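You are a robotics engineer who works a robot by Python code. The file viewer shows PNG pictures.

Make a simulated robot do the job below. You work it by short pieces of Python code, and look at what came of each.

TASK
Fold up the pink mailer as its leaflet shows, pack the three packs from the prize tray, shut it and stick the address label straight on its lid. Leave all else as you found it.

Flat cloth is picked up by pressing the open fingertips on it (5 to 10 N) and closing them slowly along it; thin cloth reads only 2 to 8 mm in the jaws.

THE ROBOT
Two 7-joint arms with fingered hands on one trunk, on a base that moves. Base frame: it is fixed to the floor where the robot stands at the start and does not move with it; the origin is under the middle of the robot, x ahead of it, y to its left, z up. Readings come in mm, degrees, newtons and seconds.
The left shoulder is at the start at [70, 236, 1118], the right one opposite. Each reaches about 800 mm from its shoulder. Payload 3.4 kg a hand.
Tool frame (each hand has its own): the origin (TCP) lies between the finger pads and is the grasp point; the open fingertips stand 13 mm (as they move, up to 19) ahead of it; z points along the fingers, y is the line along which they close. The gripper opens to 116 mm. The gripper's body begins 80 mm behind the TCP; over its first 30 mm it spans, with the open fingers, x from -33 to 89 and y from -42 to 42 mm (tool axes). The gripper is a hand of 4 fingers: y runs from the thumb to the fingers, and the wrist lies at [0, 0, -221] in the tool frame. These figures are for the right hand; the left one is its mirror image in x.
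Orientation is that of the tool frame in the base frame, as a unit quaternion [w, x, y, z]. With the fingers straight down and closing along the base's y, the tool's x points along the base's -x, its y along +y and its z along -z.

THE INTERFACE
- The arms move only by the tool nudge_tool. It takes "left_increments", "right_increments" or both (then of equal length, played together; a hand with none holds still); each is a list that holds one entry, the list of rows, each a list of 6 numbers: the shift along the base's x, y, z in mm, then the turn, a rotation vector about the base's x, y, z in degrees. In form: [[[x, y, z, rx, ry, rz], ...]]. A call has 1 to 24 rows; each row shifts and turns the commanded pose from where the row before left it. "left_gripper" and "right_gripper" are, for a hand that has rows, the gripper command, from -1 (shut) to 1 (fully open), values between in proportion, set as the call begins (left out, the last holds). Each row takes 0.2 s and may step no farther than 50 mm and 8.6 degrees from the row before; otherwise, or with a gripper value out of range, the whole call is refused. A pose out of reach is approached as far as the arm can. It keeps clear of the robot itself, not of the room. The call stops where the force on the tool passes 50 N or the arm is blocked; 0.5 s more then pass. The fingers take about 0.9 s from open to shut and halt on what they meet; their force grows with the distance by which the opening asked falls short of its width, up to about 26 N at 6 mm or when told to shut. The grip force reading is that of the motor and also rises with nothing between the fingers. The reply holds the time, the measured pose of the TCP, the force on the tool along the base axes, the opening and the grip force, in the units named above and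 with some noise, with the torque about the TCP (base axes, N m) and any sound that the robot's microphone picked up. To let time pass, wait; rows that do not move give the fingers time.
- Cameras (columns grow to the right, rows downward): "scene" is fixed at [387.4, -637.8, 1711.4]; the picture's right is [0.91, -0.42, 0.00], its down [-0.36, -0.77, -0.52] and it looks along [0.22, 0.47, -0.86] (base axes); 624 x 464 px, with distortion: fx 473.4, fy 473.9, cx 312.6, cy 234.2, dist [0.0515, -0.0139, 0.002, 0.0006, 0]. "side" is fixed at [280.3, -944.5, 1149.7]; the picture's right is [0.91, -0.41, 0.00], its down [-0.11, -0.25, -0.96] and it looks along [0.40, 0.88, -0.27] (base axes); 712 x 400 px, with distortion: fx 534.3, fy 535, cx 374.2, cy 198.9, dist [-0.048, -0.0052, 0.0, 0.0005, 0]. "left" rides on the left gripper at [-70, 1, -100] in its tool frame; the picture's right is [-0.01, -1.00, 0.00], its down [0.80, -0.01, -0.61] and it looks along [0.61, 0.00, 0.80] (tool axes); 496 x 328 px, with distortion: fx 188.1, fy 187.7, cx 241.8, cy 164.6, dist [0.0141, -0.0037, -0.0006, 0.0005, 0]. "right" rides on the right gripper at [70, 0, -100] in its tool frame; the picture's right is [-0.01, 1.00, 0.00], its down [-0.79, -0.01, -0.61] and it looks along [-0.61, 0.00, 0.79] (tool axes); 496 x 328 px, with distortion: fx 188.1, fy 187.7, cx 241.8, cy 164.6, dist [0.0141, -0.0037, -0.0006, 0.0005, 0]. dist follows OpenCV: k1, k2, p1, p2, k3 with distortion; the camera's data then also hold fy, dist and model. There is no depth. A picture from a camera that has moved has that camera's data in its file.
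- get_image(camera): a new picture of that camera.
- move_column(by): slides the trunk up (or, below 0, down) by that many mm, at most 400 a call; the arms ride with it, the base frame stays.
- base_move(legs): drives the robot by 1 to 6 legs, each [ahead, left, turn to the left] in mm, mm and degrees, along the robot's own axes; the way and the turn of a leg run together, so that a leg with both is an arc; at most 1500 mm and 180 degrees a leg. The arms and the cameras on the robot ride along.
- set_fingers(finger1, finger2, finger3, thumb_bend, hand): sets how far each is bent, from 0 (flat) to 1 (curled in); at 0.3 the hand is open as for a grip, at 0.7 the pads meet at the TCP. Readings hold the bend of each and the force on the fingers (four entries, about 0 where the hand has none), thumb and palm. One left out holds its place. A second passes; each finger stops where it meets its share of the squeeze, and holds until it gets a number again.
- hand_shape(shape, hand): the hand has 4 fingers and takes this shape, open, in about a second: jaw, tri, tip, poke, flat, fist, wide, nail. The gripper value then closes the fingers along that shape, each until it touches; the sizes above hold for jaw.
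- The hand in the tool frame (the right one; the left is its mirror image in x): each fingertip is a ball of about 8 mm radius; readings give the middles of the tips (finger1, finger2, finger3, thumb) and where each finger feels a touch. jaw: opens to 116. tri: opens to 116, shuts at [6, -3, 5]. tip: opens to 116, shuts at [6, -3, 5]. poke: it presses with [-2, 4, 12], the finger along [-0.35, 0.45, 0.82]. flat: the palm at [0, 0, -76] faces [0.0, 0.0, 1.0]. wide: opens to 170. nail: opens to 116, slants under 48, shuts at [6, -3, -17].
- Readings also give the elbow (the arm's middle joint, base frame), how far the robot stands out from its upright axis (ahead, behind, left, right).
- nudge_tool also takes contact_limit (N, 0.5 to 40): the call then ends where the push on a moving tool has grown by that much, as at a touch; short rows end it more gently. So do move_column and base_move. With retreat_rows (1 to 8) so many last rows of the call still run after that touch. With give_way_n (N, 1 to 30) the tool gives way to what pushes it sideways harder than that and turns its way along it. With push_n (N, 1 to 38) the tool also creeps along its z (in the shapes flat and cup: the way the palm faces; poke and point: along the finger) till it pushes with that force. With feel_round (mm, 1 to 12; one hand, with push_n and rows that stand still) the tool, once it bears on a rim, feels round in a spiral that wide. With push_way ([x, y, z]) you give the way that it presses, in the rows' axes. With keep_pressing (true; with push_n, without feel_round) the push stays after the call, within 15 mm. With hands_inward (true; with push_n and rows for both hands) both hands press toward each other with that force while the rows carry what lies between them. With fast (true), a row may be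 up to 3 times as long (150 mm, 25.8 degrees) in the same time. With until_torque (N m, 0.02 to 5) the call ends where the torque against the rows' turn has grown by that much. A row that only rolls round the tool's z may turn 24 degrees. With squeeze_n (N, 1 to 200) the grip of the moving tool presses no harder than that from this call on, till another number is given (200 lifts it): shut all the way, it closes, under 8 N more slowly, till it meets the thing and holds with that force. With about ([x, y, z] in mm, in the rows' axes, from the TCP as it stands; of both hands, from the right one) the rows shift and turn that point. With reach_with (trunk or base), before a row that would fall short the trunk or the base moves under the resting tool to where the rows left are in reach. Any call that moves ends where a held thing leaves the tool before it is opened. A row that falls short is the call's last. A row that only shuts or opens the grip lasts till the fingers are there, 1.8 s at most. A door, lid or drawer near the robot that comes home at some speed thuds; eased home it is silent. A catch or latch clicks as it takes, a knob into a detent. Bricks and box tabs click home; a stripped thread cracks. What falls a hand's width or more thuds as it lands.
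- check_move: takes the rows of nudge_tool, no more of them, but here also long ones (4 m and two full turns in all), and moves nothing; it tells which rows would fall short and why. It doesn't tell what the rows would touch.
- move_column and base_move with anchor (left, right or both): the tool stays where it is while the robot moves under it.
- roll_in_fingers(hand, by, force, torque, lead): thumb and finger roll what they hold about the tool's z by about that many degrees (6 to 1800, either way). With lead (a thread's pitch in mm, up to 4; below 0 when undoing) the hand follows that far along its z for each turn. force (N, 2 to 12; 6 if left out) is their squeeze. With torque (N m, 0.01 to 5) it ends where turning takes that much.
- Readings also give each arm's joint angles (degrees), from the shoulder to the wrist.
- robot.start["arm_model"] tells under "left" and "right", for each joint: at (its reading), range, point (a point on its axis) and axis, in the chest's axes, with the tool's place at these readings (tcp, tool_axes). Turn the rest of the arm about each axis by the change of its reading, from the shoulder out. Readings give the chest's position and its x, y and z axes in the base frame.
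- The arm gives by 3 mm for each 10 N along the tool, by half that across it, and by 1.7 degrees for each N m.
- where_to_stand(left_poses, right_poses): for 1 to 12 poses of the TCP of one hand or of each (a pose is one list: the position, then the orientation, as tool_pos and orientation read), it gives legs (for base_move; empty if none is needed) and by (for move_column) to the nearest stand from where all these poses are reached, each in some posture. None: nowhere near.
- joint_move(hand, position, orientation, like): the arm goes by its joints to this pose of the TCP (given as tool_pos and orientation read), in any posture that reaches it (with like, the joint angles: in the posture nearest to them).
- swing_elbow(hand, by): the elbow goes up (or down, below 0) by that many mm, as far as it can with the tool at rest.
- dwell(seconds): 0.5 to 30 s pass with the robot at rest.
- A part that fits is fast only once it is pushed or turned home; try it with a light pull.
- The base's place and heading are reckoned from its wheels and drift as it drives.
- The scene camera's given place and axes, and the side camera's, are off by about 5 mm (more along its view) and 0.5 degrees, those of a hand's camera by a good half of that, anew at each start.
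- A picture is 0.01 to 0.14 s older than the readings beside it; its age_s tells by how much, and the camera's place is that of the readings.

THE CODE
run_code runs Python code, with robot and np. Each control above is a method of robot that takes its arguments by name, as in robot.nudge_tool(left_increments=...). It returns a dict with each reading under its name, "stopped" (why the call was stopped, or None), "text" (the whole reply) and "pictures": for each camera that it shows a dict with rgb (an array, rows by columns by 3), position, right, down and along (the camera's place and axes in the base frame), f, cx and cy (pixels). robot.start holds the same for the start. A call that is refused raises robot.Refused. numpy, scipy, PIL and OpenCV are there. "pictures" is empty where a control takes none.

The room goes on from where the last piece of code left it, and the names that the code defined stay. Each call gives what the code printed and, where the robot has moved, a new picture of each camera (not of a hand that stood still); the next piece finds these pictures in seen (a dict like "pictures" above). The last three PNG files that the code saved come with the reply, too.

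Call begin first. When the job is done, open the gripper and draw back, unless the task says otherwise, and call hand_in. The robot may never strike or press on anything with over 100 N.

Request:
begin()

```text
The code runs in /workdir/runs/start0.
t: 0.0
left_tool_pos: [471.9, 83.5, 1055.2]
left_orientation: [0.0, 0.001, 1.0, -0.001]
left_ft_force: [0.8, 0.1, -0.4]
left_torque: [0.02, 0.01, -0.02]
left_gripper_width: 115.9
left_grasp_force: 0.1
left_shape: jaw
left_bend: [0.3, 0.3, 0.3, 0.3]
left_finger forces: [0.1, 0.0, 0.0, 0.0, 0.0, 0.1]
left_fingertips: [[-18.9, 66.1, 5.0], [19.0, 66.2, 5.9], [19.2, -66.8, 4.6], [-19.0, -66.4, 5.3]]
left_joint angles: [95.4, 24.4, -68.4, 88.0, -85.6, 113.8, -24.6]
left_elbow: [327.9, 327.4, 1152.5]
right_tool_pos: [383.4, -278.2, 1016.8]
right_orientation: [-0.001, 0.0, 1.0, 0.0]
right_ft_force: [-0.3, -0.7, 0.3]
right_torque: [-0.01, -0.04, 0.03]
right_gripper_width: 115.9
right_grasp_force: 0.1
right_shape: jaw
right_bend: [0.3, 0.3, 0.3, 0.3]
right_finger forces: [0.0, 0.0, 0.1, 0.0, 0.1, 0.0]
right_fingertips: [[18.2, 66.2, 4.9], [-19.5, 66.0, 5.0], [-18.8, -65.3, 5.3], [19.2, -66.2, 4.5]]
right_joint angles: [76.6, 67.5, -51.2, 120.6, 99.4, -115.1, -36.6]
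right_elbow: [199.2, -482.0, 1104.1]
trunk travel left (down, up): [-625.0, 315.0]
robot x, y, heading: [2.2, 2.7, 0.1]
stands out: [568.0, 263.0, 397.0, 554.0]
chest position: [2.8, -0.7, 1117.6]
chest axes: [[1.0, 0.0, -0.0027], [0.0, 1.0, 0.0008], [0.0027, -0.0008, 1.0]]
at 0 s; pictures: scene, right, left, side
```

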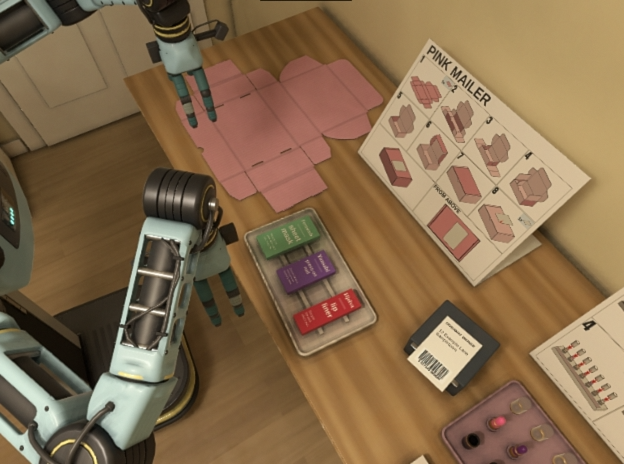

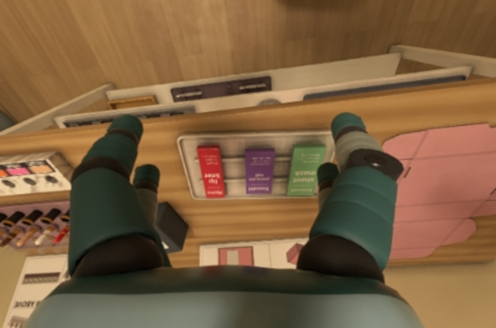

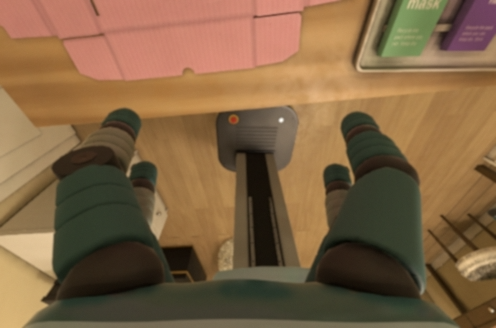

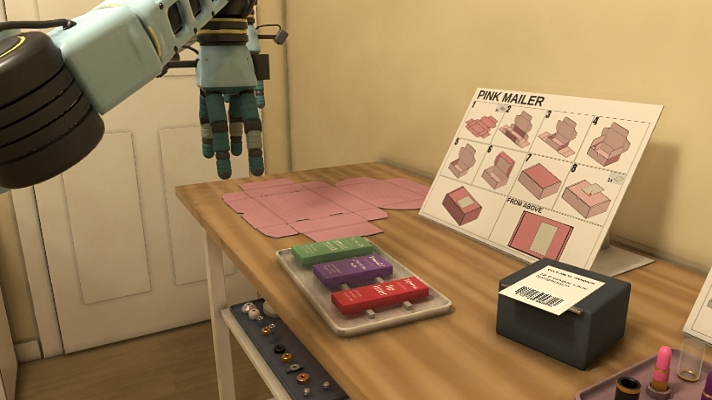

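```python
import cv2, os
from PIL import Image
print(robot.start.keys())
P=robot.start['pictures']
for k,v in P.items():
    print(k,{a:b for a,b in v.items() if a!='rgb'})
print(robot.start['arm_model'])
def crop(img,x0,y0,x1,y1,s,name):
    Image.fromarray(cv2.resize(np.ascontiguousarray(img[y0:y1,x0:x1]),None,fx=s,fy=s,interpolation=cv2.INTER_CUBIC)).save(name)
crop(P['scene']['rgb'],350,30,600,295,4,'a.png')
crop(P['side']['rgb'],410,80,670,280,5,'b.png')
crop(P['scene']['rgb'],160,40,400,230,5,'c.png')
```

```text
dict_keys(['stopped', 'text', 't', 'left_tool_pos', 'left_orientation', 'left_ft_force', 'left_torque', 'left_gripper_width', 'left_grasp_force', 'left_shape', 'left_bend', 'left_finger forces', 'left_fingertips', 'left_joint angles', 'left_elbow', 'right_tool_pos', 'right_orientation', 'right_ft_force', 'right_torque', 'right_gripper_width', 'right_grasp_force', 'right_shape', 'right_bend', 'right_finger forces', 'right_fingertips', 'right_joint angles', 'right_elbow', 'trunk travel left (down, up)', 'robot x, y, heading', 'stands out', 'chest position', 'chest axes', 'pictures', 'arm_model'])
scene {'position': array([ 387.4, -637.8, 1711.4]), 'right': array([ 0.9055, -0.4242,  0.    ]), 'down': array([-0.363 , -0.7748, -0.5177]), 'along': array([ 0.2196,  0.4688, -0.8556]), 'f': 473.4, 'cx': 312.6, 'cy': 234.2, 'fy': 473.9, 'dist': array([ 0.0515, -0.0139,  0.002 ,  0.0006,  0.    ]), 'model': 'radial', 'age_s': 0.039}
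right {'position': array([ 313.6, -279.6, 1117.8]), 'right': array([8.3e-03, 1.0e+00, 6.0e-04]), 'down': array([ 0.7962, -0.0069,  0.6049]), 'along': array([ 0.6049, -0.0045, -0.7963]), 'f': 188.1, 'cx': 241.8, 'cy': 164.6, 'fy': 187.7, 'dist': array([ 0.0141, -0.0037, -0.0006,  0.0005,  0.    ]), 'model': 'radial', 'age_s': 0.035}
left {'position': array([ 541. ,   85.3, 1155.9]), 'right': array([ 0.0081, -1.    ,  0.0012]), 'down': array([-0.7945, -0.0057,  0.6072]), 'along': array([-0.6072, -0.0059, -0.7946]), 'f': 188.1, 'cx': 241.8, 'cy': 164.6, 'fy': 187.7, 'dist': array([ 0.0141, -0.0037, -0.0006,  0.0005,  0.    ]), 'model': 'radial', 'age_s': 0.043}
side {'position': array([ 280.3, -944.5, 1149.7]), 'right': array([ 0.9101, -0.4144,  0.    ]), 'down': array([-0.112 , -0.2459, -0.9628]), 'along': array([ 0.399 ,  0.8762, -0.2702]), 'f': 534.3, 'cx': 374.2, 'cy': 198.9, 'fy': 535.0, 'dist': array([-0.048 , -0.0052,  0.    ,  0.0005,  0.    ]), 'model': 'radial', 'age_s': 0.031}
{'left': {'at': [95.36, 24.42, -68.44, 88.01, -85.64, 113.82, -24.58], 'range': [[-66.0, 170.0], [-23.0, 147.0], [-147.0, 147.0], [2.0, 144.0], [-164.0, 164.0], [-115.0, 115.0], [-172.0, 172.0]], 'point': [[66.9, 170.1, 0.1], [66.9, 237.0, 0.1], [141.3, 270.9, 7.2], [324.8, 325.8, 35.5], [387.2, 257.8, 77.0], [465.3, 86.1, 160.9], [465.6, 86.1, 105.9]], 'axis': [[0.0, -1.0, 0.0008], [-0.0961, 0.0008, 0.9954], [-0.9063, -0.4135, -0.0872], [0.2406, -0.3354, -0.9108], [-0.3787, 0.8316, -0.4063], [0.9094, 0.4159, 0.0037], [-0.0044, 0.0008, 1.0]], 'slides': [False, False, False, False, False, False, False], 'tcp': [466.3, 86.0, -60.5], 'tool_axes': [[-1.0, 0.0, -0.0044], [0.0, 1.0, -0.0008], [0.0044, -0.0008, -1.0]]}, 'right': {'at': [76.59, 67.55, -51.23, 120.63, 99.37, -115.14, -36.6], 'range':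 [[-66.0, 170.0], [-23.0, 147.0], [-147.0, 147.0], [2.0, 144.0], [-164.0, 164.0], [-115.0, 115.0], [-172.0, 172.0]], 'point': [[66.9, -168.3, 0.4], [66.9, -235.2, 0.5], [97.4, -311.0, -6.7], [192.8, -479.4, -10.5], [266.6, -427.2, 35.2], [377.5, -277.1, 123.2], [377.8, -277.1, 68.2]], 'axis': [[0.0, -1.0, 0.0008], [-0.2293, -0.0008, -0.9734], [0.3717, -0.9243, -0.0868], [-0.3845, -0.2384, 0.8918], [0.5376, 0.7275, 0.4263], [0.803, -0.596, 0.0043], [0.0045, -0.0012, -1.0]], 'slides': [False, False, False, False, False, False, False], 'tcp': [378.5, -277.3, -98.2], 'tool_axes': [[-1.0, -0.0004, -0.0045], [-0.0004, 1.0, -0.0012], [0.0045, -0.0012, -1.0]]}}
at 0 s; pictures: a.png, b.png, c.png
```

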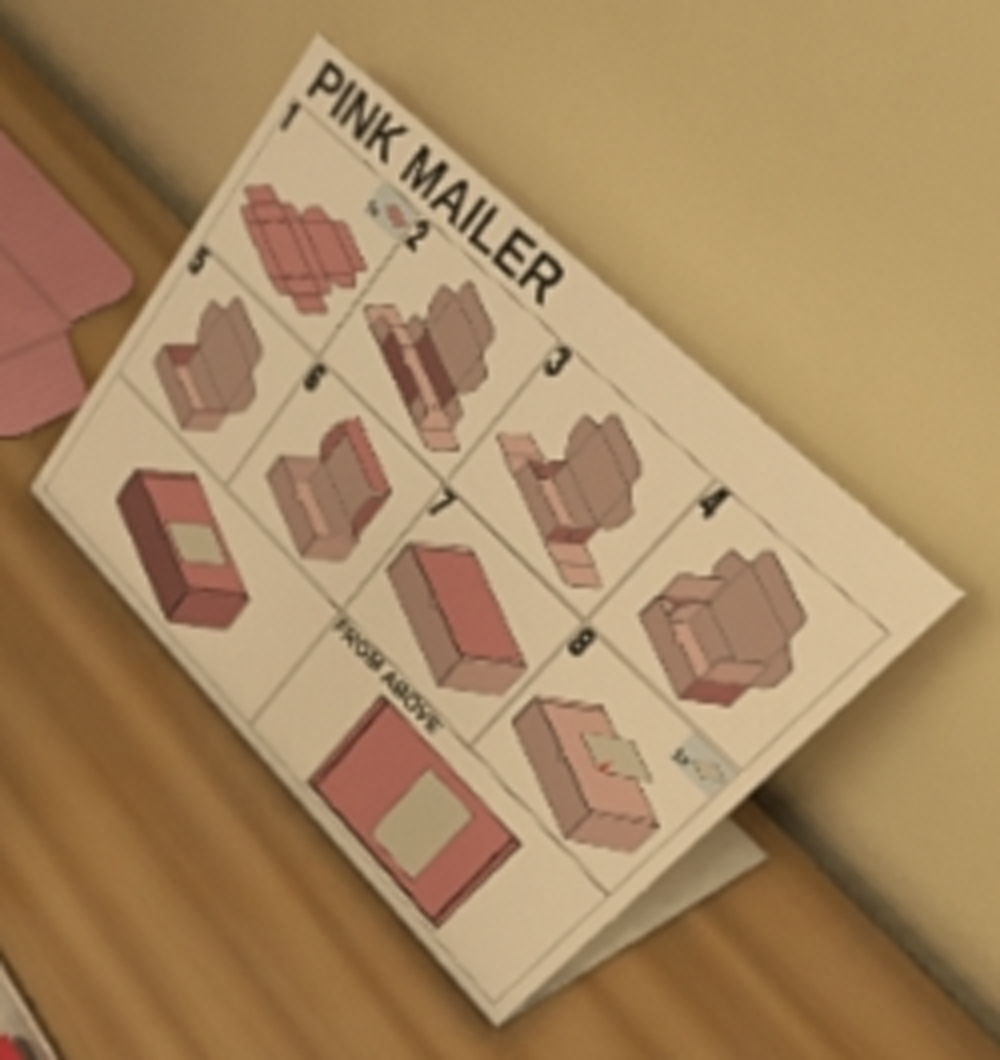

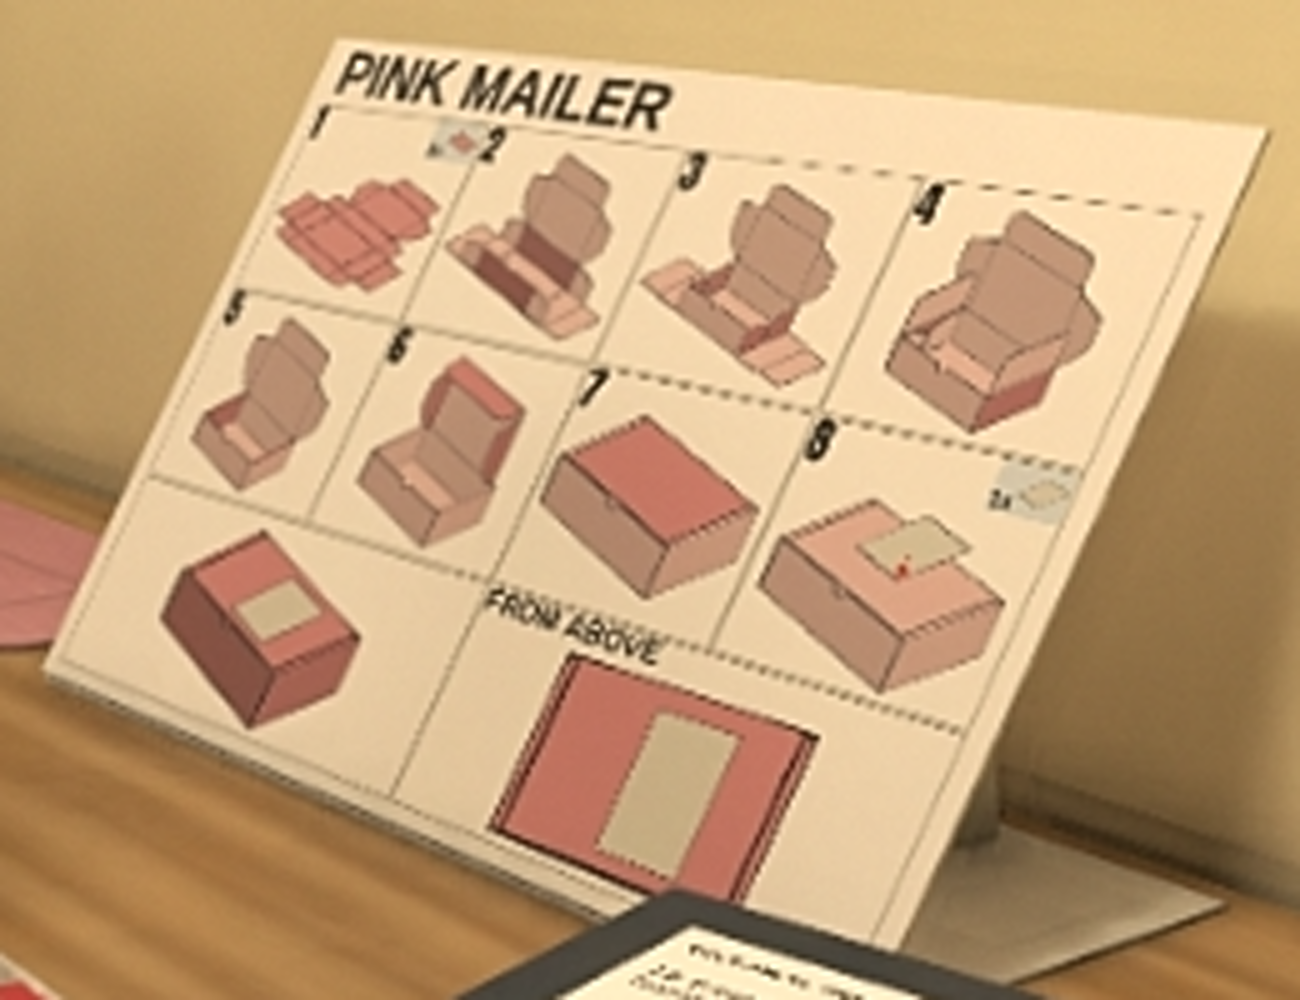

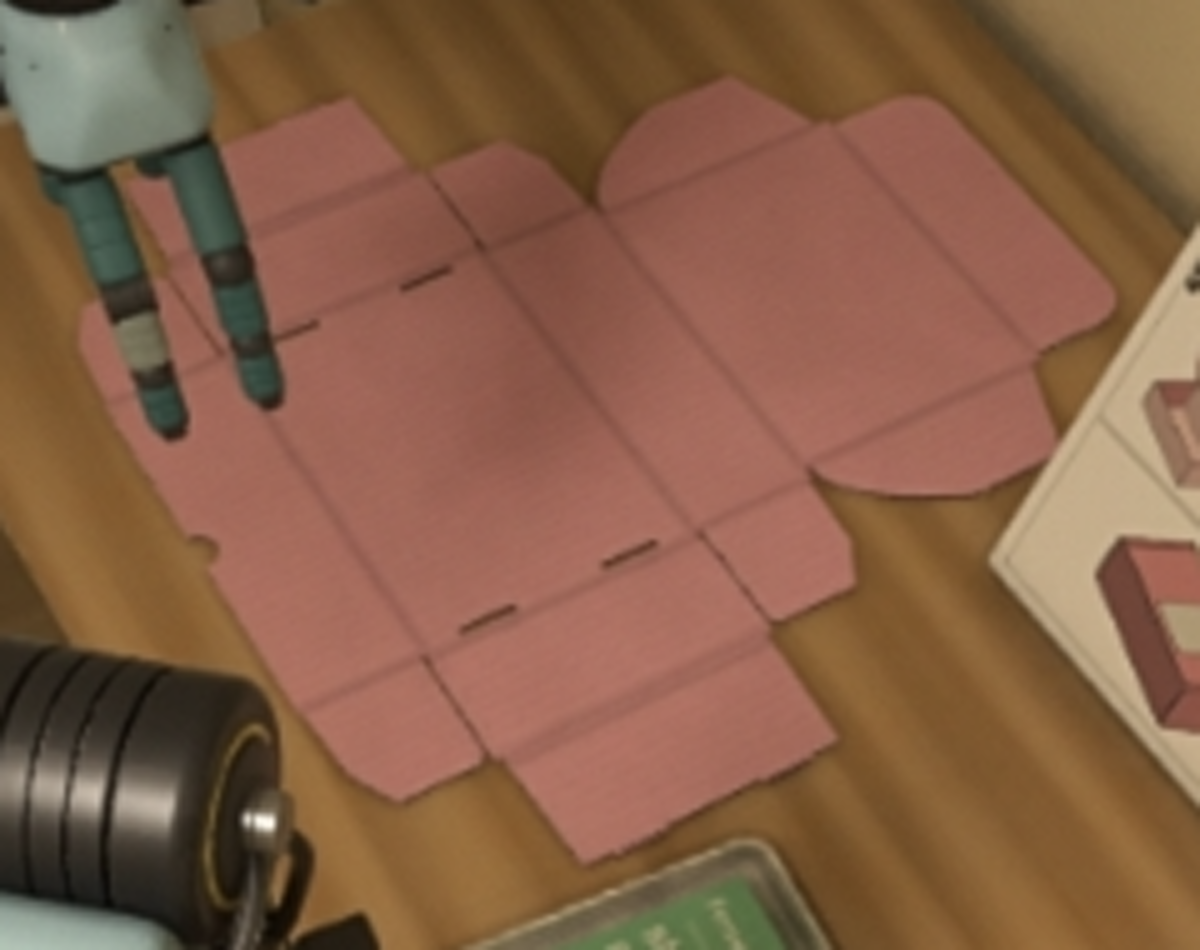

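```python
import time
from scipy.spatial.transform import Rotation as Rot
def K_(c): return np.array([[c['f'],0,c['cx']],[0,c.get('fy',c['f']),c['cy']],[0,0,1.]])
def R_(c): return np.array([c['right'],c['down'],c['along']],float)
def ray(c,uv):
    uv=np.array(uv,float).reshape(-1,1,2)
    n=cv2.undistortPoints(uv,K_(c),np.array(c['dist'],float)).reshape(-1,2)
    d=np.c_[n,np.ones(len(n))]@R_(c)
    return d/np.linalg.norm(d,axis=1,keepdims=True)
def bp(c,uv,z):
    d=ray(c,uv); p=np.array(c['position'],float)
    t=(z-p[2])/d[:,2]
    return np.squeeze(p+d*t[:,None])
def proj(c,X):
    X=np.array(X,float).reshape(-1,3)
    Y=(X-np.array(c['position']))@R_(c).T
    uv,_=cv2.projectPoints(Y,np.zeros(3),np.zeros(3),K_(c),np.array(c['dist'],float))
    return np.squeeze(uv.reshape(-1,2))
def tri(obs):
    A=np.zeros((3,3));b=np.zeros(3);L=[]
    for c,uv in obs:
        d=ray(c,uv)[0];M=np.eye(3)-np.outer(d,d);A+=M;b+=M@c['position'];L.append((M,c['position']))
    X=np.linalg.solve(A,b)
    return X,[round(float(np.linalg.norm(M@(X-p))),1) for M,p in L]
np.set_printoptions(precision=1,suppress=True,linewidth=150)
sc=P['scene'];sd=P['side']
print(tri([(sc,(123.5,78)),(sd,(175.5,187))]))
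print(tri([(sc,(277,212)),(sd,(274,238))]))
print(tri([(sc,(358,152)),(sd,(419,214))]))
print(tri([(sc,(429.5,39)),(sd,(477,88))]))
print(tri([(sc,(591,178)),(sd,(664,105))]))
crop(P['side']['rgb'],160,150,460,350,4,'b.png')
crop(P['side']['rgb'],480,240,712,400,5,'a.png')
crop(P['scene']['rgb'],230,195,520,410,4,'c.png')
```

```text
(array([364.3, 553.7, 791.1]), [3.5, 3.5])
(array([527.9, -60.5, 827.6]), [39.1, 39.1])
(array([827.5,  27.9, 803.4]), [2.6, 2.6])
(array([ 976.2,   42.5, 1068.3]), [0.5, 0.5])
(array([1023. , -384.9, 1069.8]), [1.3, 1.3])
at 0 s; pictures: b.png, a.png, c.png
```

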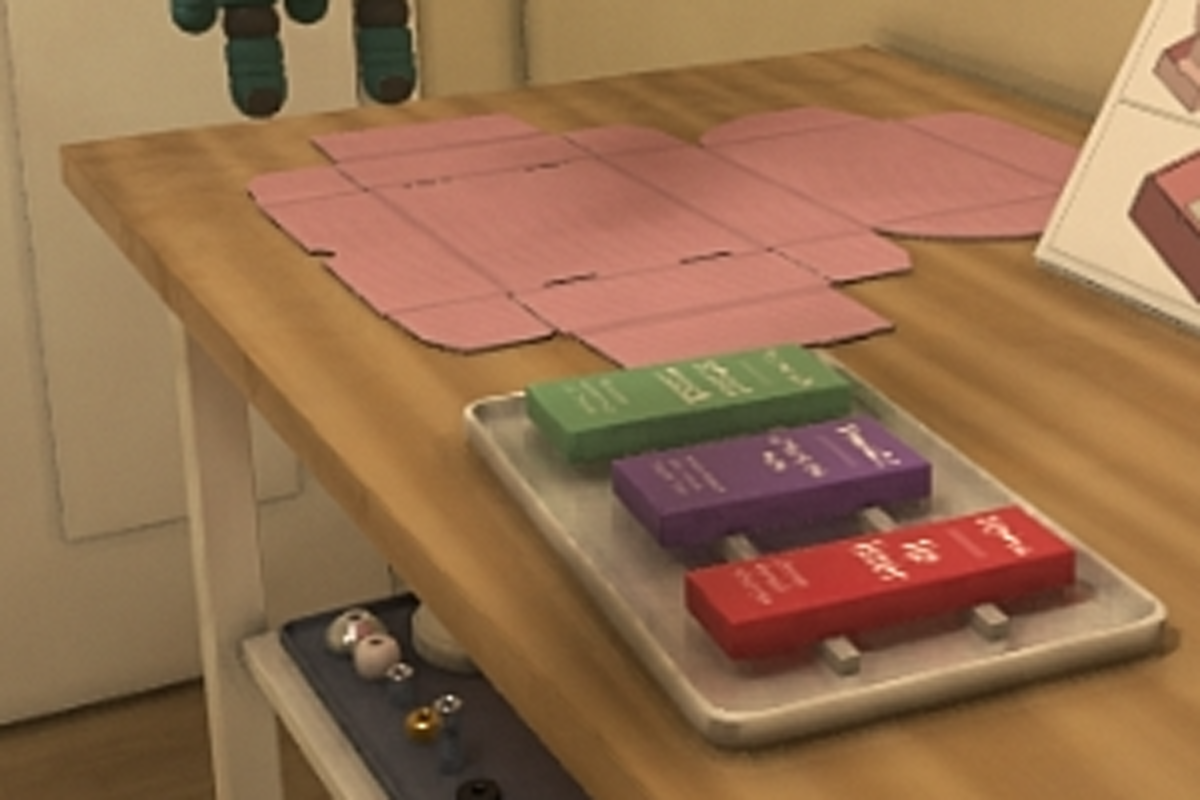

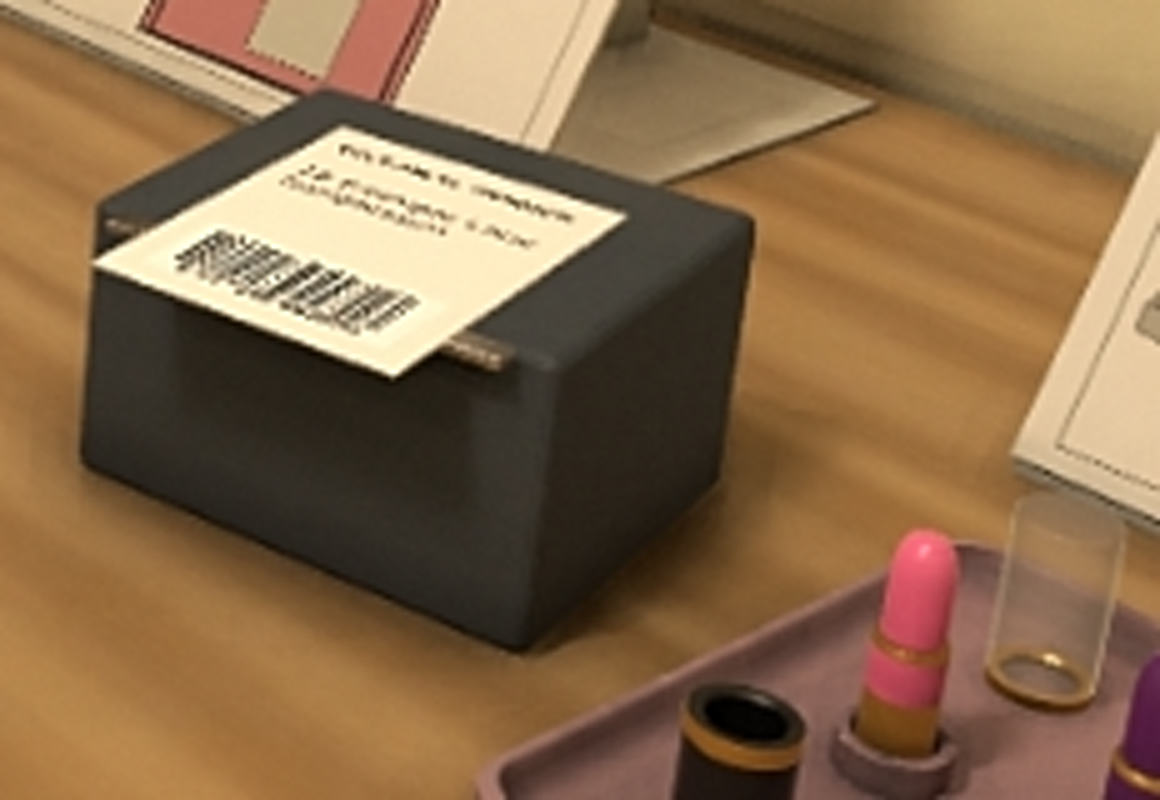

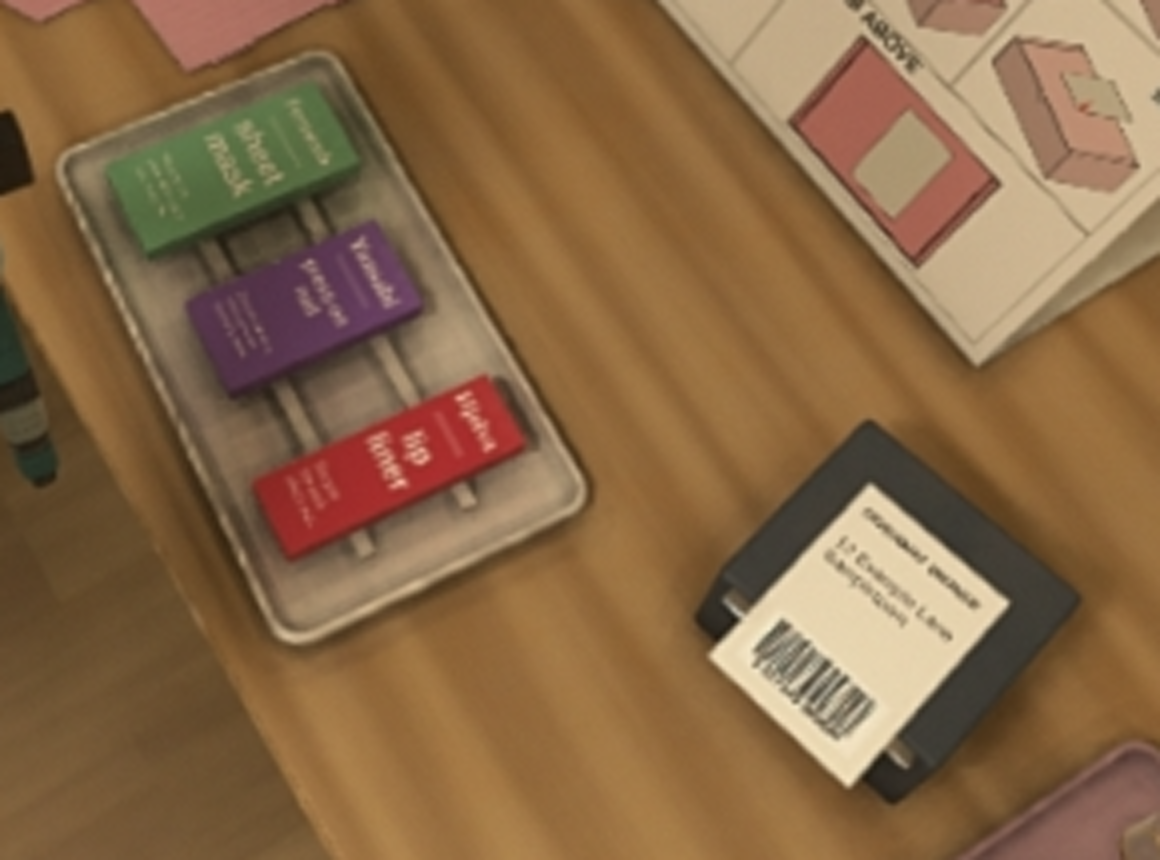

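```python
def ortho(c,z,x0,x1,y0,y1,s=2.0,grid=50,name=None):
    # image: up = +x, left = +y
    H=int((x1-x0)*s);W=int((y1-y0)*s)
    xs=x1-(np.arange(H)+.5)/s; ys=y1-(np.arange(W)+.5)/s
    X,Y=np.meshgrid(xs,ys,indexing='ij')
    Pp=np.stack([X,Y,np.full_like(X,z)],-1).reshape(-1,3)
    Yc=(Pp-np.array(c['position']))@R_(c).T
    zc=np.maximum(Yc[:,2],1e-3);a=Yc[:,0]/zc;b=Yc[:,1]/zc
    k1,k2,p1,p2,k3=c['dist'];r2=np.minimum(a*a+b*b,4)
    f=1+k1*r2+k2*r2*r2+k3*r2**3
    u=(a*f+2*p1*a*b+p2*(r2+2*a*a))*c['f']+c['cx'];v=(b*f+p1*(r2+2*b*b)+2*p2*a*b)*c['fy']+c['cy']
    im=cv2.remap(np.ascontiguousarray(c['rgb']),u.reshape(H,W).astype(np.float32),v.reshape(H,W).astype(np.float32),cv2.INTER_CUBIC)
    if grid:
        for x in np.arange(np.ceil(x0/grid)*grid,x1,grid):
            r=int((x1-x)*s); 
            cv2.putText(im,str(int(x)),(2,r+4),0,0.45,(255,255,0),1)
            for y in np.arange(np.ceil(y0/grid)*grid,y1,grid):
                cv2.drawMarker(im,(int((y1-y)*s),r),(0,255,255),cv2.MARKER_CROSS,7,1)
        for y in np.arange(np.ceil(y0/grid)*grid,y1,grid):
            cv2.putText(im,str(int(y)),(int((y1-y)*s)-14,12),0,0.45,(255,255,0),1)
    if name: Image.fromarray(im).save(name)
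    return im
ortho(sc,800,330,1030,-100,600,1.6,name='a.png')
ortho(sd,800,330,1030,-100,600,1.6,name='b.png')
ortho(P['left'],800,330,730,-100,600,1.6,name='c.png');
```

```text
at 0 s; pictures: a.png, b.png, c.png
```

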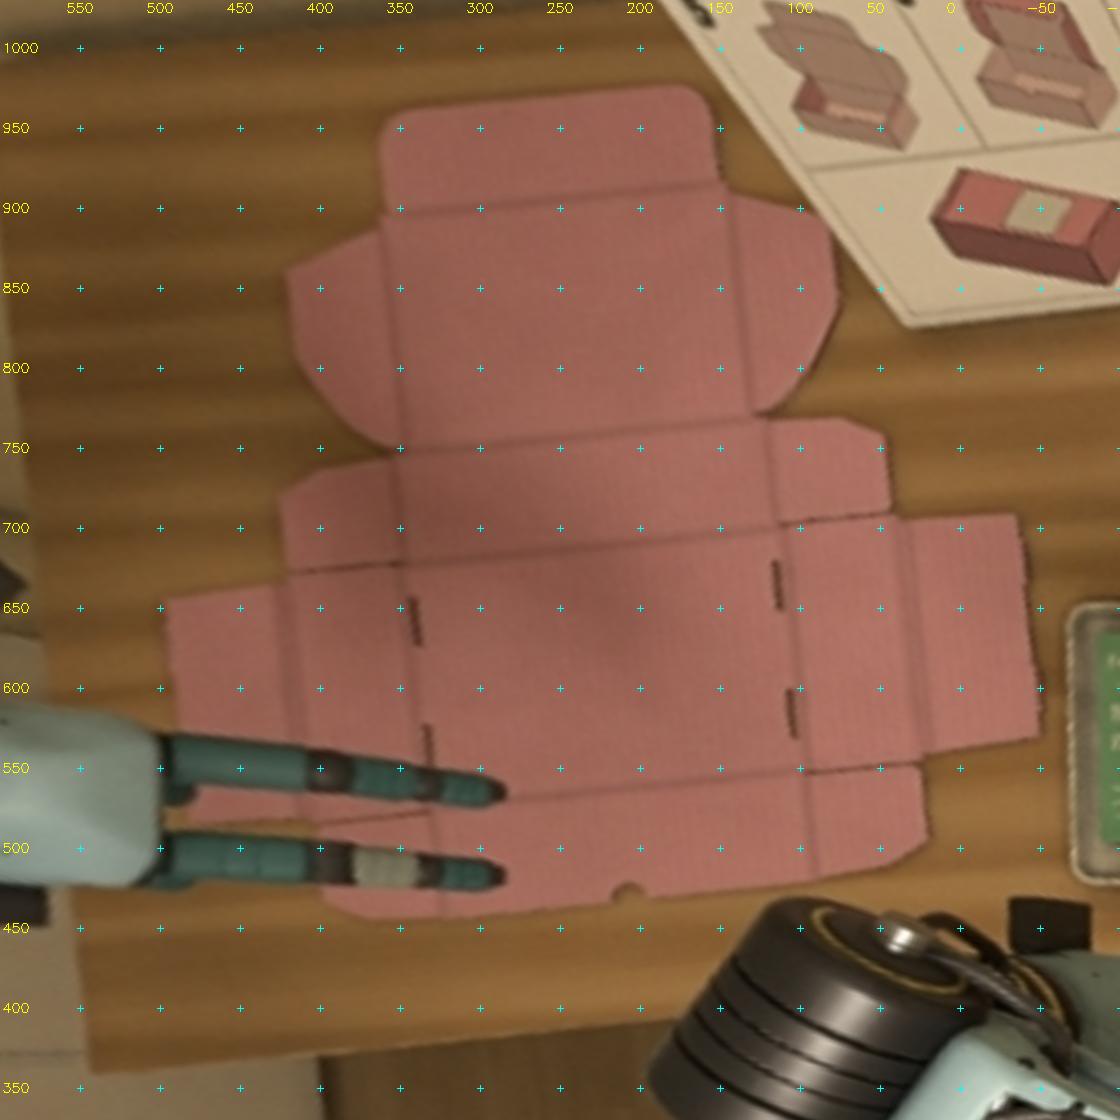

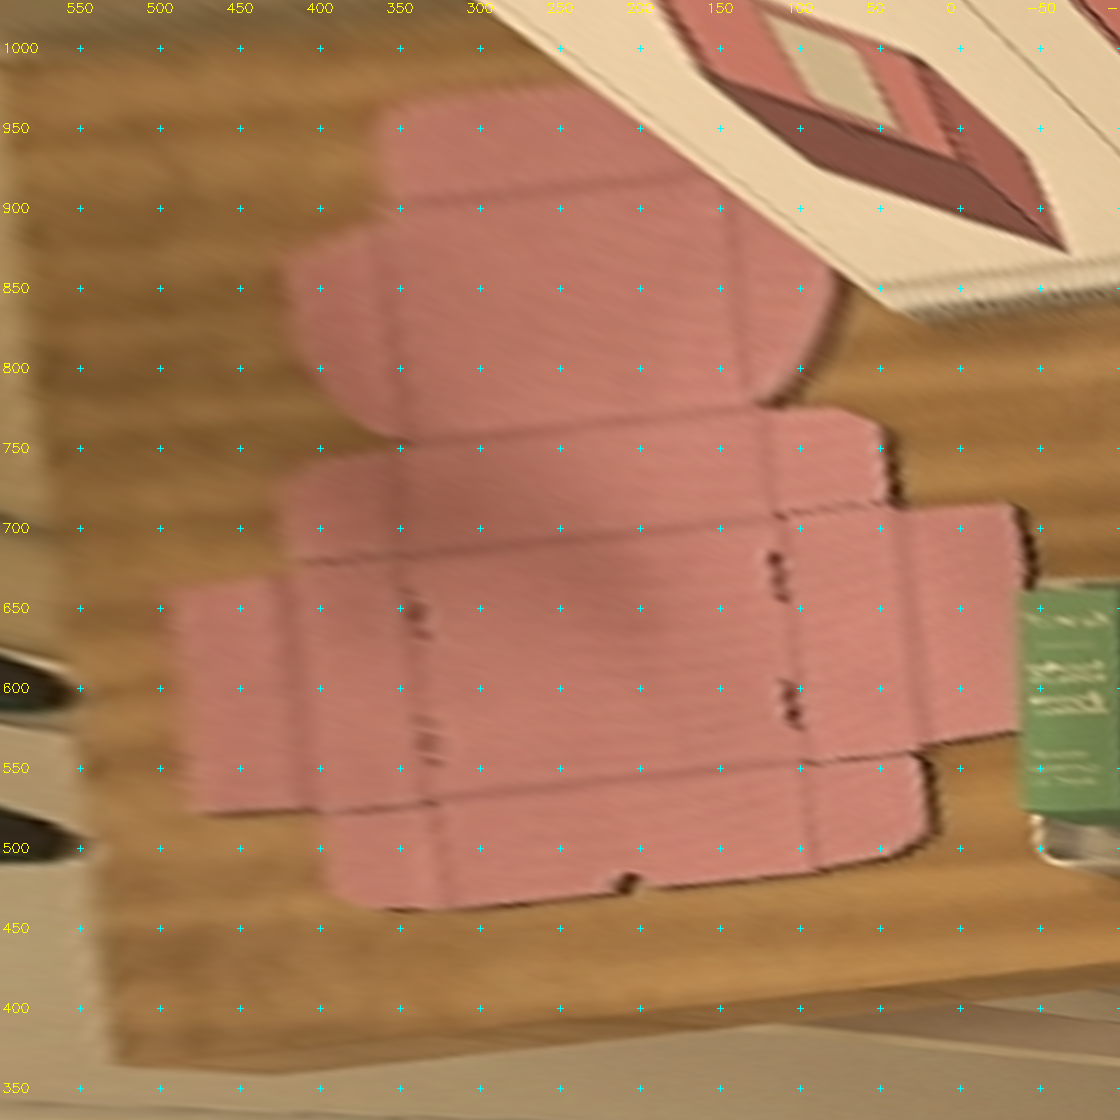

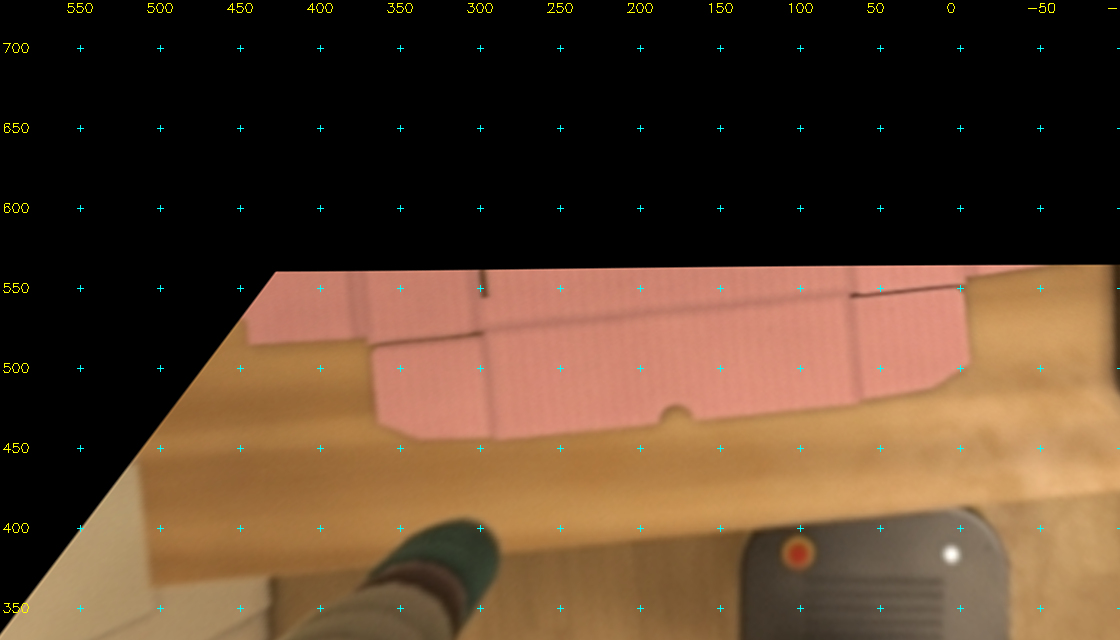

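```python
def undist_pts(c,uv):
    return cv2.undistortPoints(np.array(uv,float).reshape(-1,1,2),K_(c),np.array(c['dist'],float),P=K_(c)).reshape(-1,2)
def rect(c,corners,W,H,name):
    u=undist_pts(c,corners).astype(np.float32)
    M=cv2.getPerspectiveTransform(np.float32([[0,0],[W,0],[W,H],[0,H]]),u)
    g=np.stack(np.meshgrid(np.arange(W),np.arange(H)),-1).reshape(-1,1,2).astype(np.float32)
    q=cv2.perspectiveTransform(g,M).reshape(-1,2)
    n=np.c_[(q[:,0]-c['cx'])/c['f'],(q[:,1]-c['cy'])/c['fy'],np.ones(len(q))]
    uv,_=cv2.projectPoints(n.astype(float),np.zeros(3),np.zeros(3),K_(c),np.array(c['dist'],float))
    uv=uv.reshape(H,W,2).astype(np.float32)
    im=cv2.remap(np.ascontiguousarray(c['rgb']),uv[...,0],uv[...,1],cv2.INTER_CUBIC)
    Image.fromarray(im).save(name);return im
rect(sc,[(429.3,38),(591,178),(474,286),(357.5,151.5)],1290,915,'a.png')
print(bp(sc,(474,286),805)); 
c4=proj(sd,bp(sc,(474,286),803));print(c4)
rect(sd,[(477,87.5),(664,105),c4,(418.5,213.5)],1290,915,'b.png');
```

```text
[ 871.4 -397.9  805. ]
[578.6 286.1]
at 0 s; pictures: a.png, b.png
```

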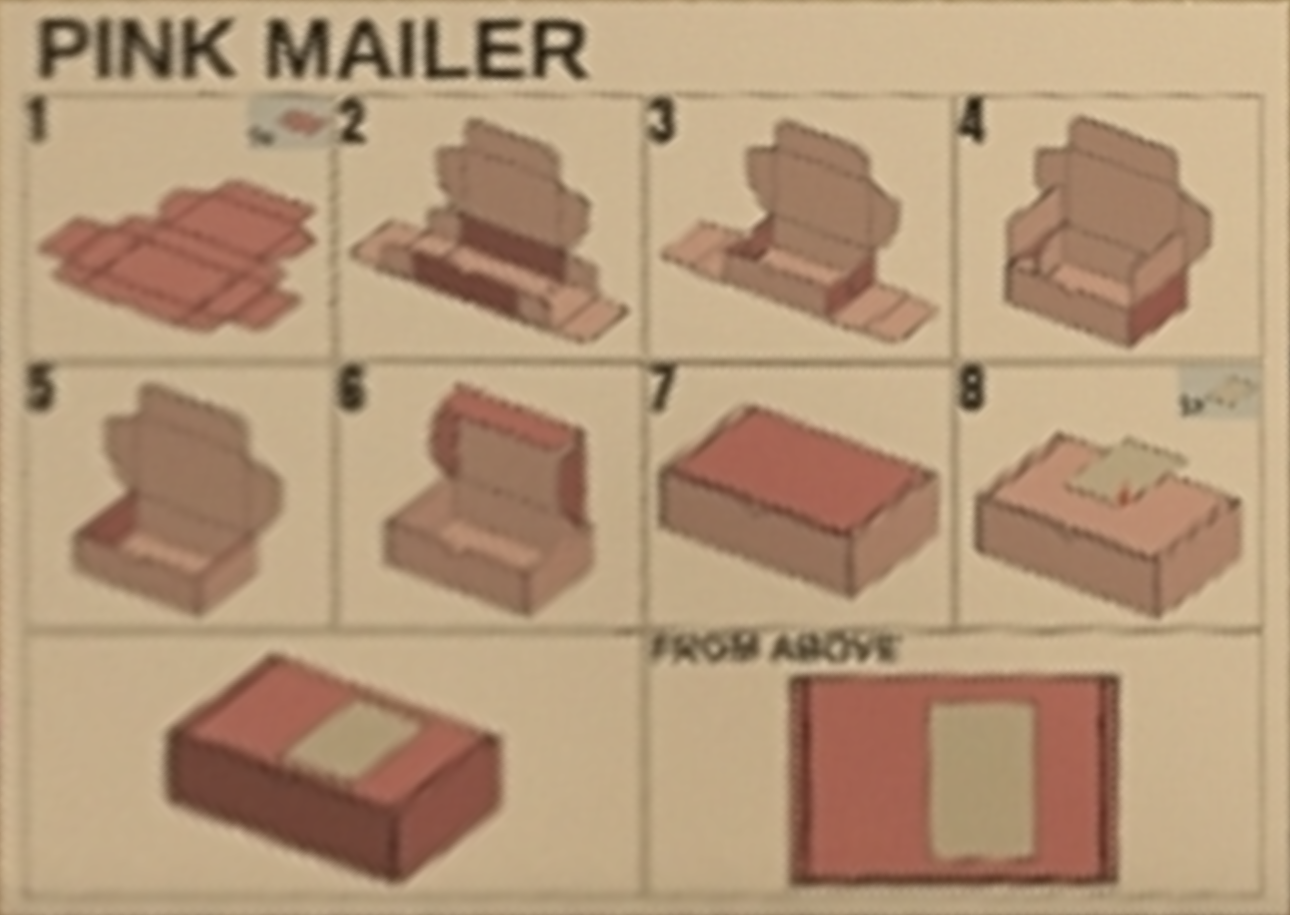

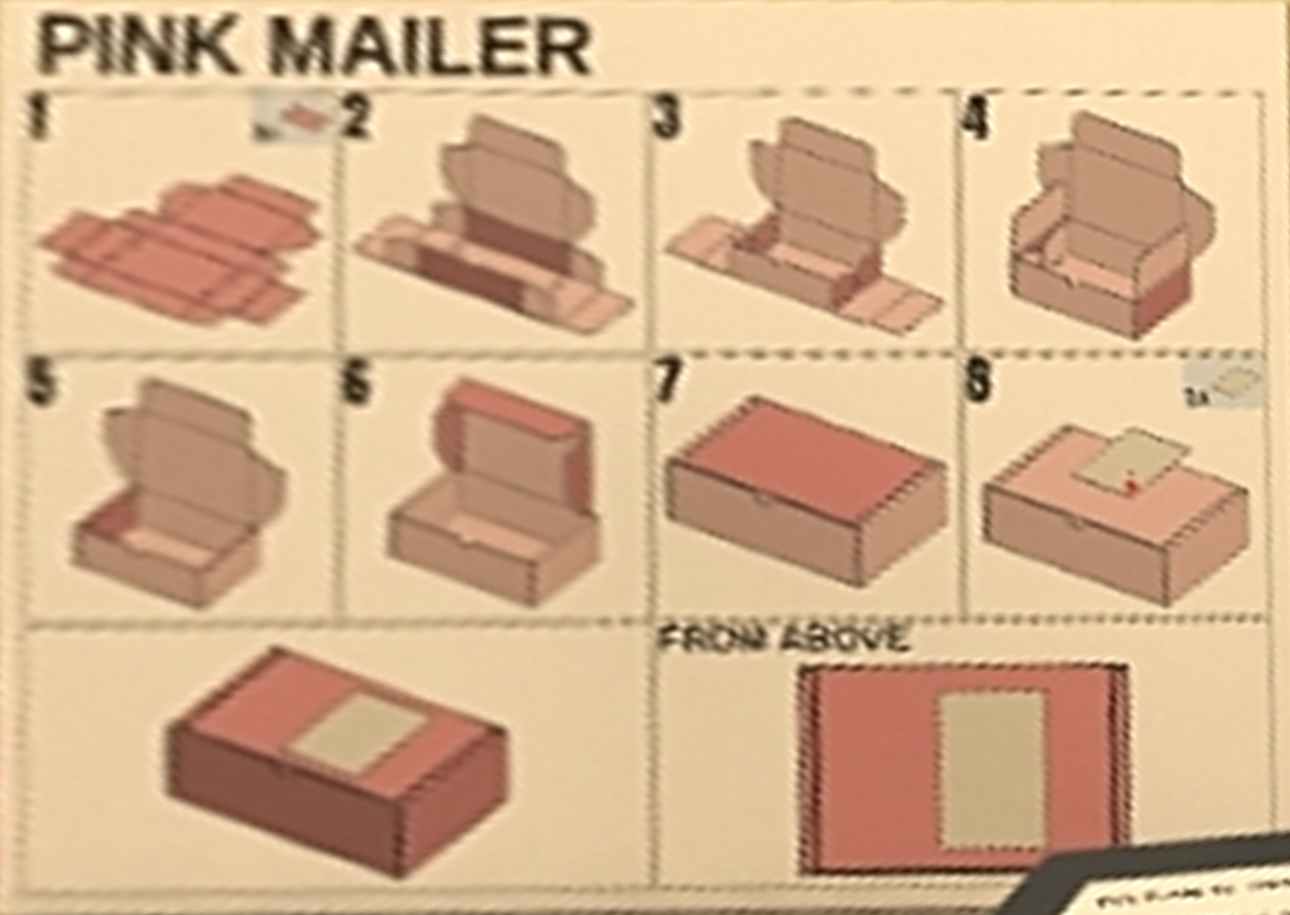

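```python
S=dict(robot.start)
LOG=[]
def upd(r):
    global S
    for k,v in r.items():
        if k!='pictures': S[k]=v
    S['stopped']=r.get('stopped')
    if r.get('pictures'): PIC.update(r['pictures'])
    LOG.append(r.get('text'))
    for ln in r.get('text','').split('\n'):
        if any(w in ln.lower() for w in ['sound','click','thud','heard','crack']): print('  >>',ln)
    if r.get('stopped'): print('  STOP:',r['stopped'])
    return r
PIC=dict(P)
def q2R(q): return Rot.from_quat([q[1],q[2],q[3],q[0]]).as_matrix()
def R2q(R):
    q=Rot.from_matrix(R).as_quat(); return [float(q[3]),float(q[0]),float(q[1]),float(q[2])]
def pose(h): return np.array(S[h+'_tool_pos'],float),q2R(S[h+'_orientation'])
def Rz(a): return Rot.from_euler('z',a,degrees=True).as_matrix()
def Rx(a): return Rot.from_euler('x',a,degrees=True).as_matrix()
def Ry(a): return Rot.from_euler('y',a,degrees=True).as_matrix()
DOWN=np.diag([-1.,1,-1])
def tips(h):
    p,R=pose(h); return p+np.array(S[h+'_fingertips'])@R.T
def st(hs=('left','right')):
    if isinstance(hs,str): hs=(hs,)
    for h in hs:
        p,R=pose(h)
        print(h,'p',p,'z',np.round(R[:,2],2).tolist(),'y',np.round(R[:,1],2).tolist(),'F',S[h+'_ft_force'],'w',S[h+'_gripper_width'],'ff',S[h+'_finger forces'],'\n   q',S[h+'_joint angles'],'elb',S[h+'_elbow'])
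def snap(*cams):
    for c in cams:
        r=robot.get_image(camera=c); upd(r)
    return [PIC[c] for c in cams]
r=upd(robot.move_column(by=150))
print(r['text'])
r=robot.get_image(camera='left'); print(r.keys(), r['text'][:300])
```

```text
t: 2.2
left_tool_pos: [471.8, 84.2, 1204.3]
left_orientation: [0.0, 0.001, 1.0, 0.0]
left_ft_force: [-0.2, -0.5, 0.4]
left_torque: [0.03, -0.01, 0.03]
left_gripper_width: 115.9
left_grasp_force: 0.1
left_shape: jaw
left_bend: [0.3, 0.3, 0.3, 0.3]
left_finger forces: [0.0, 0.0, 0.0, 0.1, 0.0, 0.0]
left_fingertips: [[-18.9, 66.1, 5.0], [19.0, 66.2, 5.9], [19.2, -66.8, 4.6], [-19.0, -66.4, 5.3]]
left_joint angles: [94.8, 24.5, -68.3, 88.4, -86.0, 113.8, -24.4]
left_elbow: [329.0, 326.0, 1301.0]
right_tool_pos: [384.2, -278.8, 1165.6]
right_orientation: [-0.001, 0.0, 1.0, 0.001]
right_ft_force: [0.8, -0.2, 0.2]
right_torque: [0.02, -0.03, 0.0]
right_gripper_width: 115.9
right_grasp_force: 0.1
right_shape: jaw
right_bend: [0.3, 0.3, 0.3, 0.3]
right_finger forces: [0.0, 0.1, 0.0, 0.0, 0.1, 0.0]
right_fingertips: [[18.2, 66.2, 4.9], [-19.5, 66.0, 5.0], [-18.8, -65.3, 5.3], [19.2, -66.2, 4.5]]
right_joint angles: [75.4, 67.5, -50.4, 120.7, 98.9, -115.1, -36.7]
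right_elbow: [194.7, -478.8, 1255.5]
trunk travel left (down, up): [-775.0, 165.0]
robot x, y, heading: [2.2, 2.7, 0.1]
stands out: [567.0, 263.0, 397.0, 555.0]
chest position: [2.5, -0.5, 1271.3]
chest axes: [[1.0, 0.0, -0.0025], [0.0, 1.0, 0.0008], [0.0025, -0.0008, 1.0]]
dict_keys(['stopped', 'text', 'taken', 'pictures']) taken
at 2 s; pictures: scene, right, left, side
```

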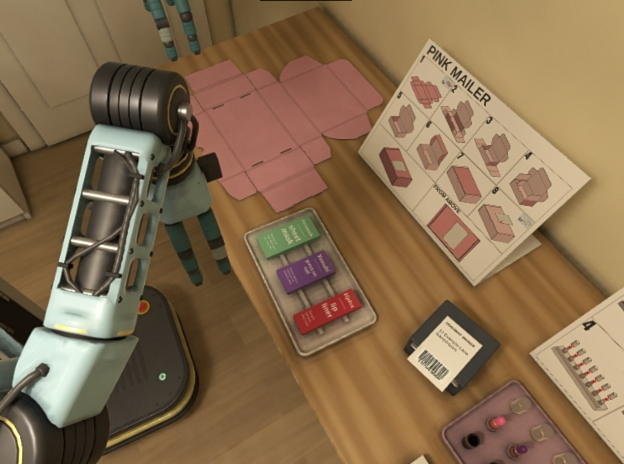

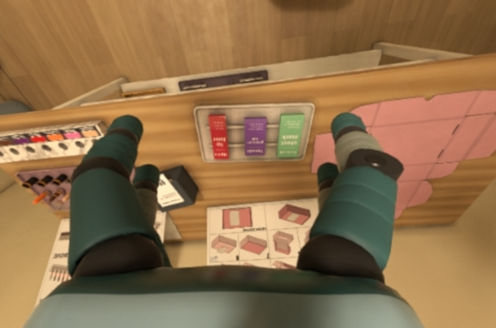

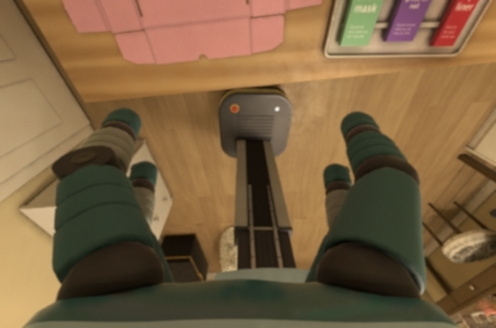

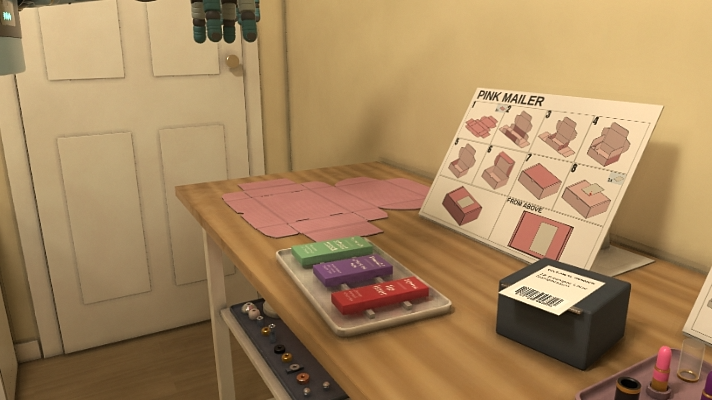

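```python
AM=robot.start['arm_model']
def fk(h,q,chest=None,full=False):
    m=AM[h]; R=np.eye(3); t=np.zeros(3); pts=[];axs=[]
    for i in range(7):
        a=np.array(m['axis'][i]);a=a/np.linalg.norm(a);p=np.array(m['point'][i])
        pts.append(R@p+t);axs.append(R@a)
        Ri=Rot.from_rotvec(a*np.radians(q[i]-m['at'][i])).as_matrix()
        t=R@(p-Ri@p)+t; R=R@Ri
    p=R@np.array(m['tcp'])+t; Rt=R@np.array(m['tool_axes']).T
    if chest is None: chest=(np.array(S['chest position']),np.array(S['chest axes']).T)
    cp,cR=chest
    if full: return cR@p+cp,cR@Rt,np.array(pts)@cR.T+cp,np.array(axs)@cR.T
    return cR@p+cp,cR@Rt
for h in ('left','right'):
    p,R,pts,ax=fk(h,S[h+'_joint angles'],full=True);print(p,pose(h)[0],np.round(R,2).tolist());print(pts)
l1=P['left'];l2=seen['left'];r1=P['right'];r2=seen['right']
crop(l1['rgb'],0,0,496,180,3,'a.png');crop(l2['rgb'],0,0,496,180,3,'b.png');crop(r2['rgb'],0,30,496,280,3,'c.png')
```

```text
[ 468.2   85.6 1206.5] [ 471.8   84.2 1204.3] [[-1.0, -0.0, 0.0], [-0.0, 1.0, 0.0], [-0.0, 0.0, -1.0]]
[[  69.4  169.6 1271.4]
 [  69.4  236.5 1271.4]
 [ 143.8  270.5 1277.6]
 [ 327.6  325.7 1303.8]
 [ 390.   257.3 1344.7]
 [ 468.    85.2 1427.9]
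 [ 468.1   85.4 1372.9]]
[ 381.2 -278.  1169.4] [ 384.2 -278.8 1165.6] [[-1.0, 0.0, 0.0], [0.0, 1.0, 0.0], [-0.0, 0.0, -1.0]]
[[  69.4 -168.8 1271.4]
 [  69.4 -235.7 1271.4]
 [  99.8 -311.5 1263.5]
 [ 195.1 -479.9 1257.6]
 [ 269.3 -427.9 1302.9]
 [ 380.9 -278.3 1390.8]
 [ 381.  -278.1 1335.8]]
at 2 s; pictures: a.png, b.png, c.png
```

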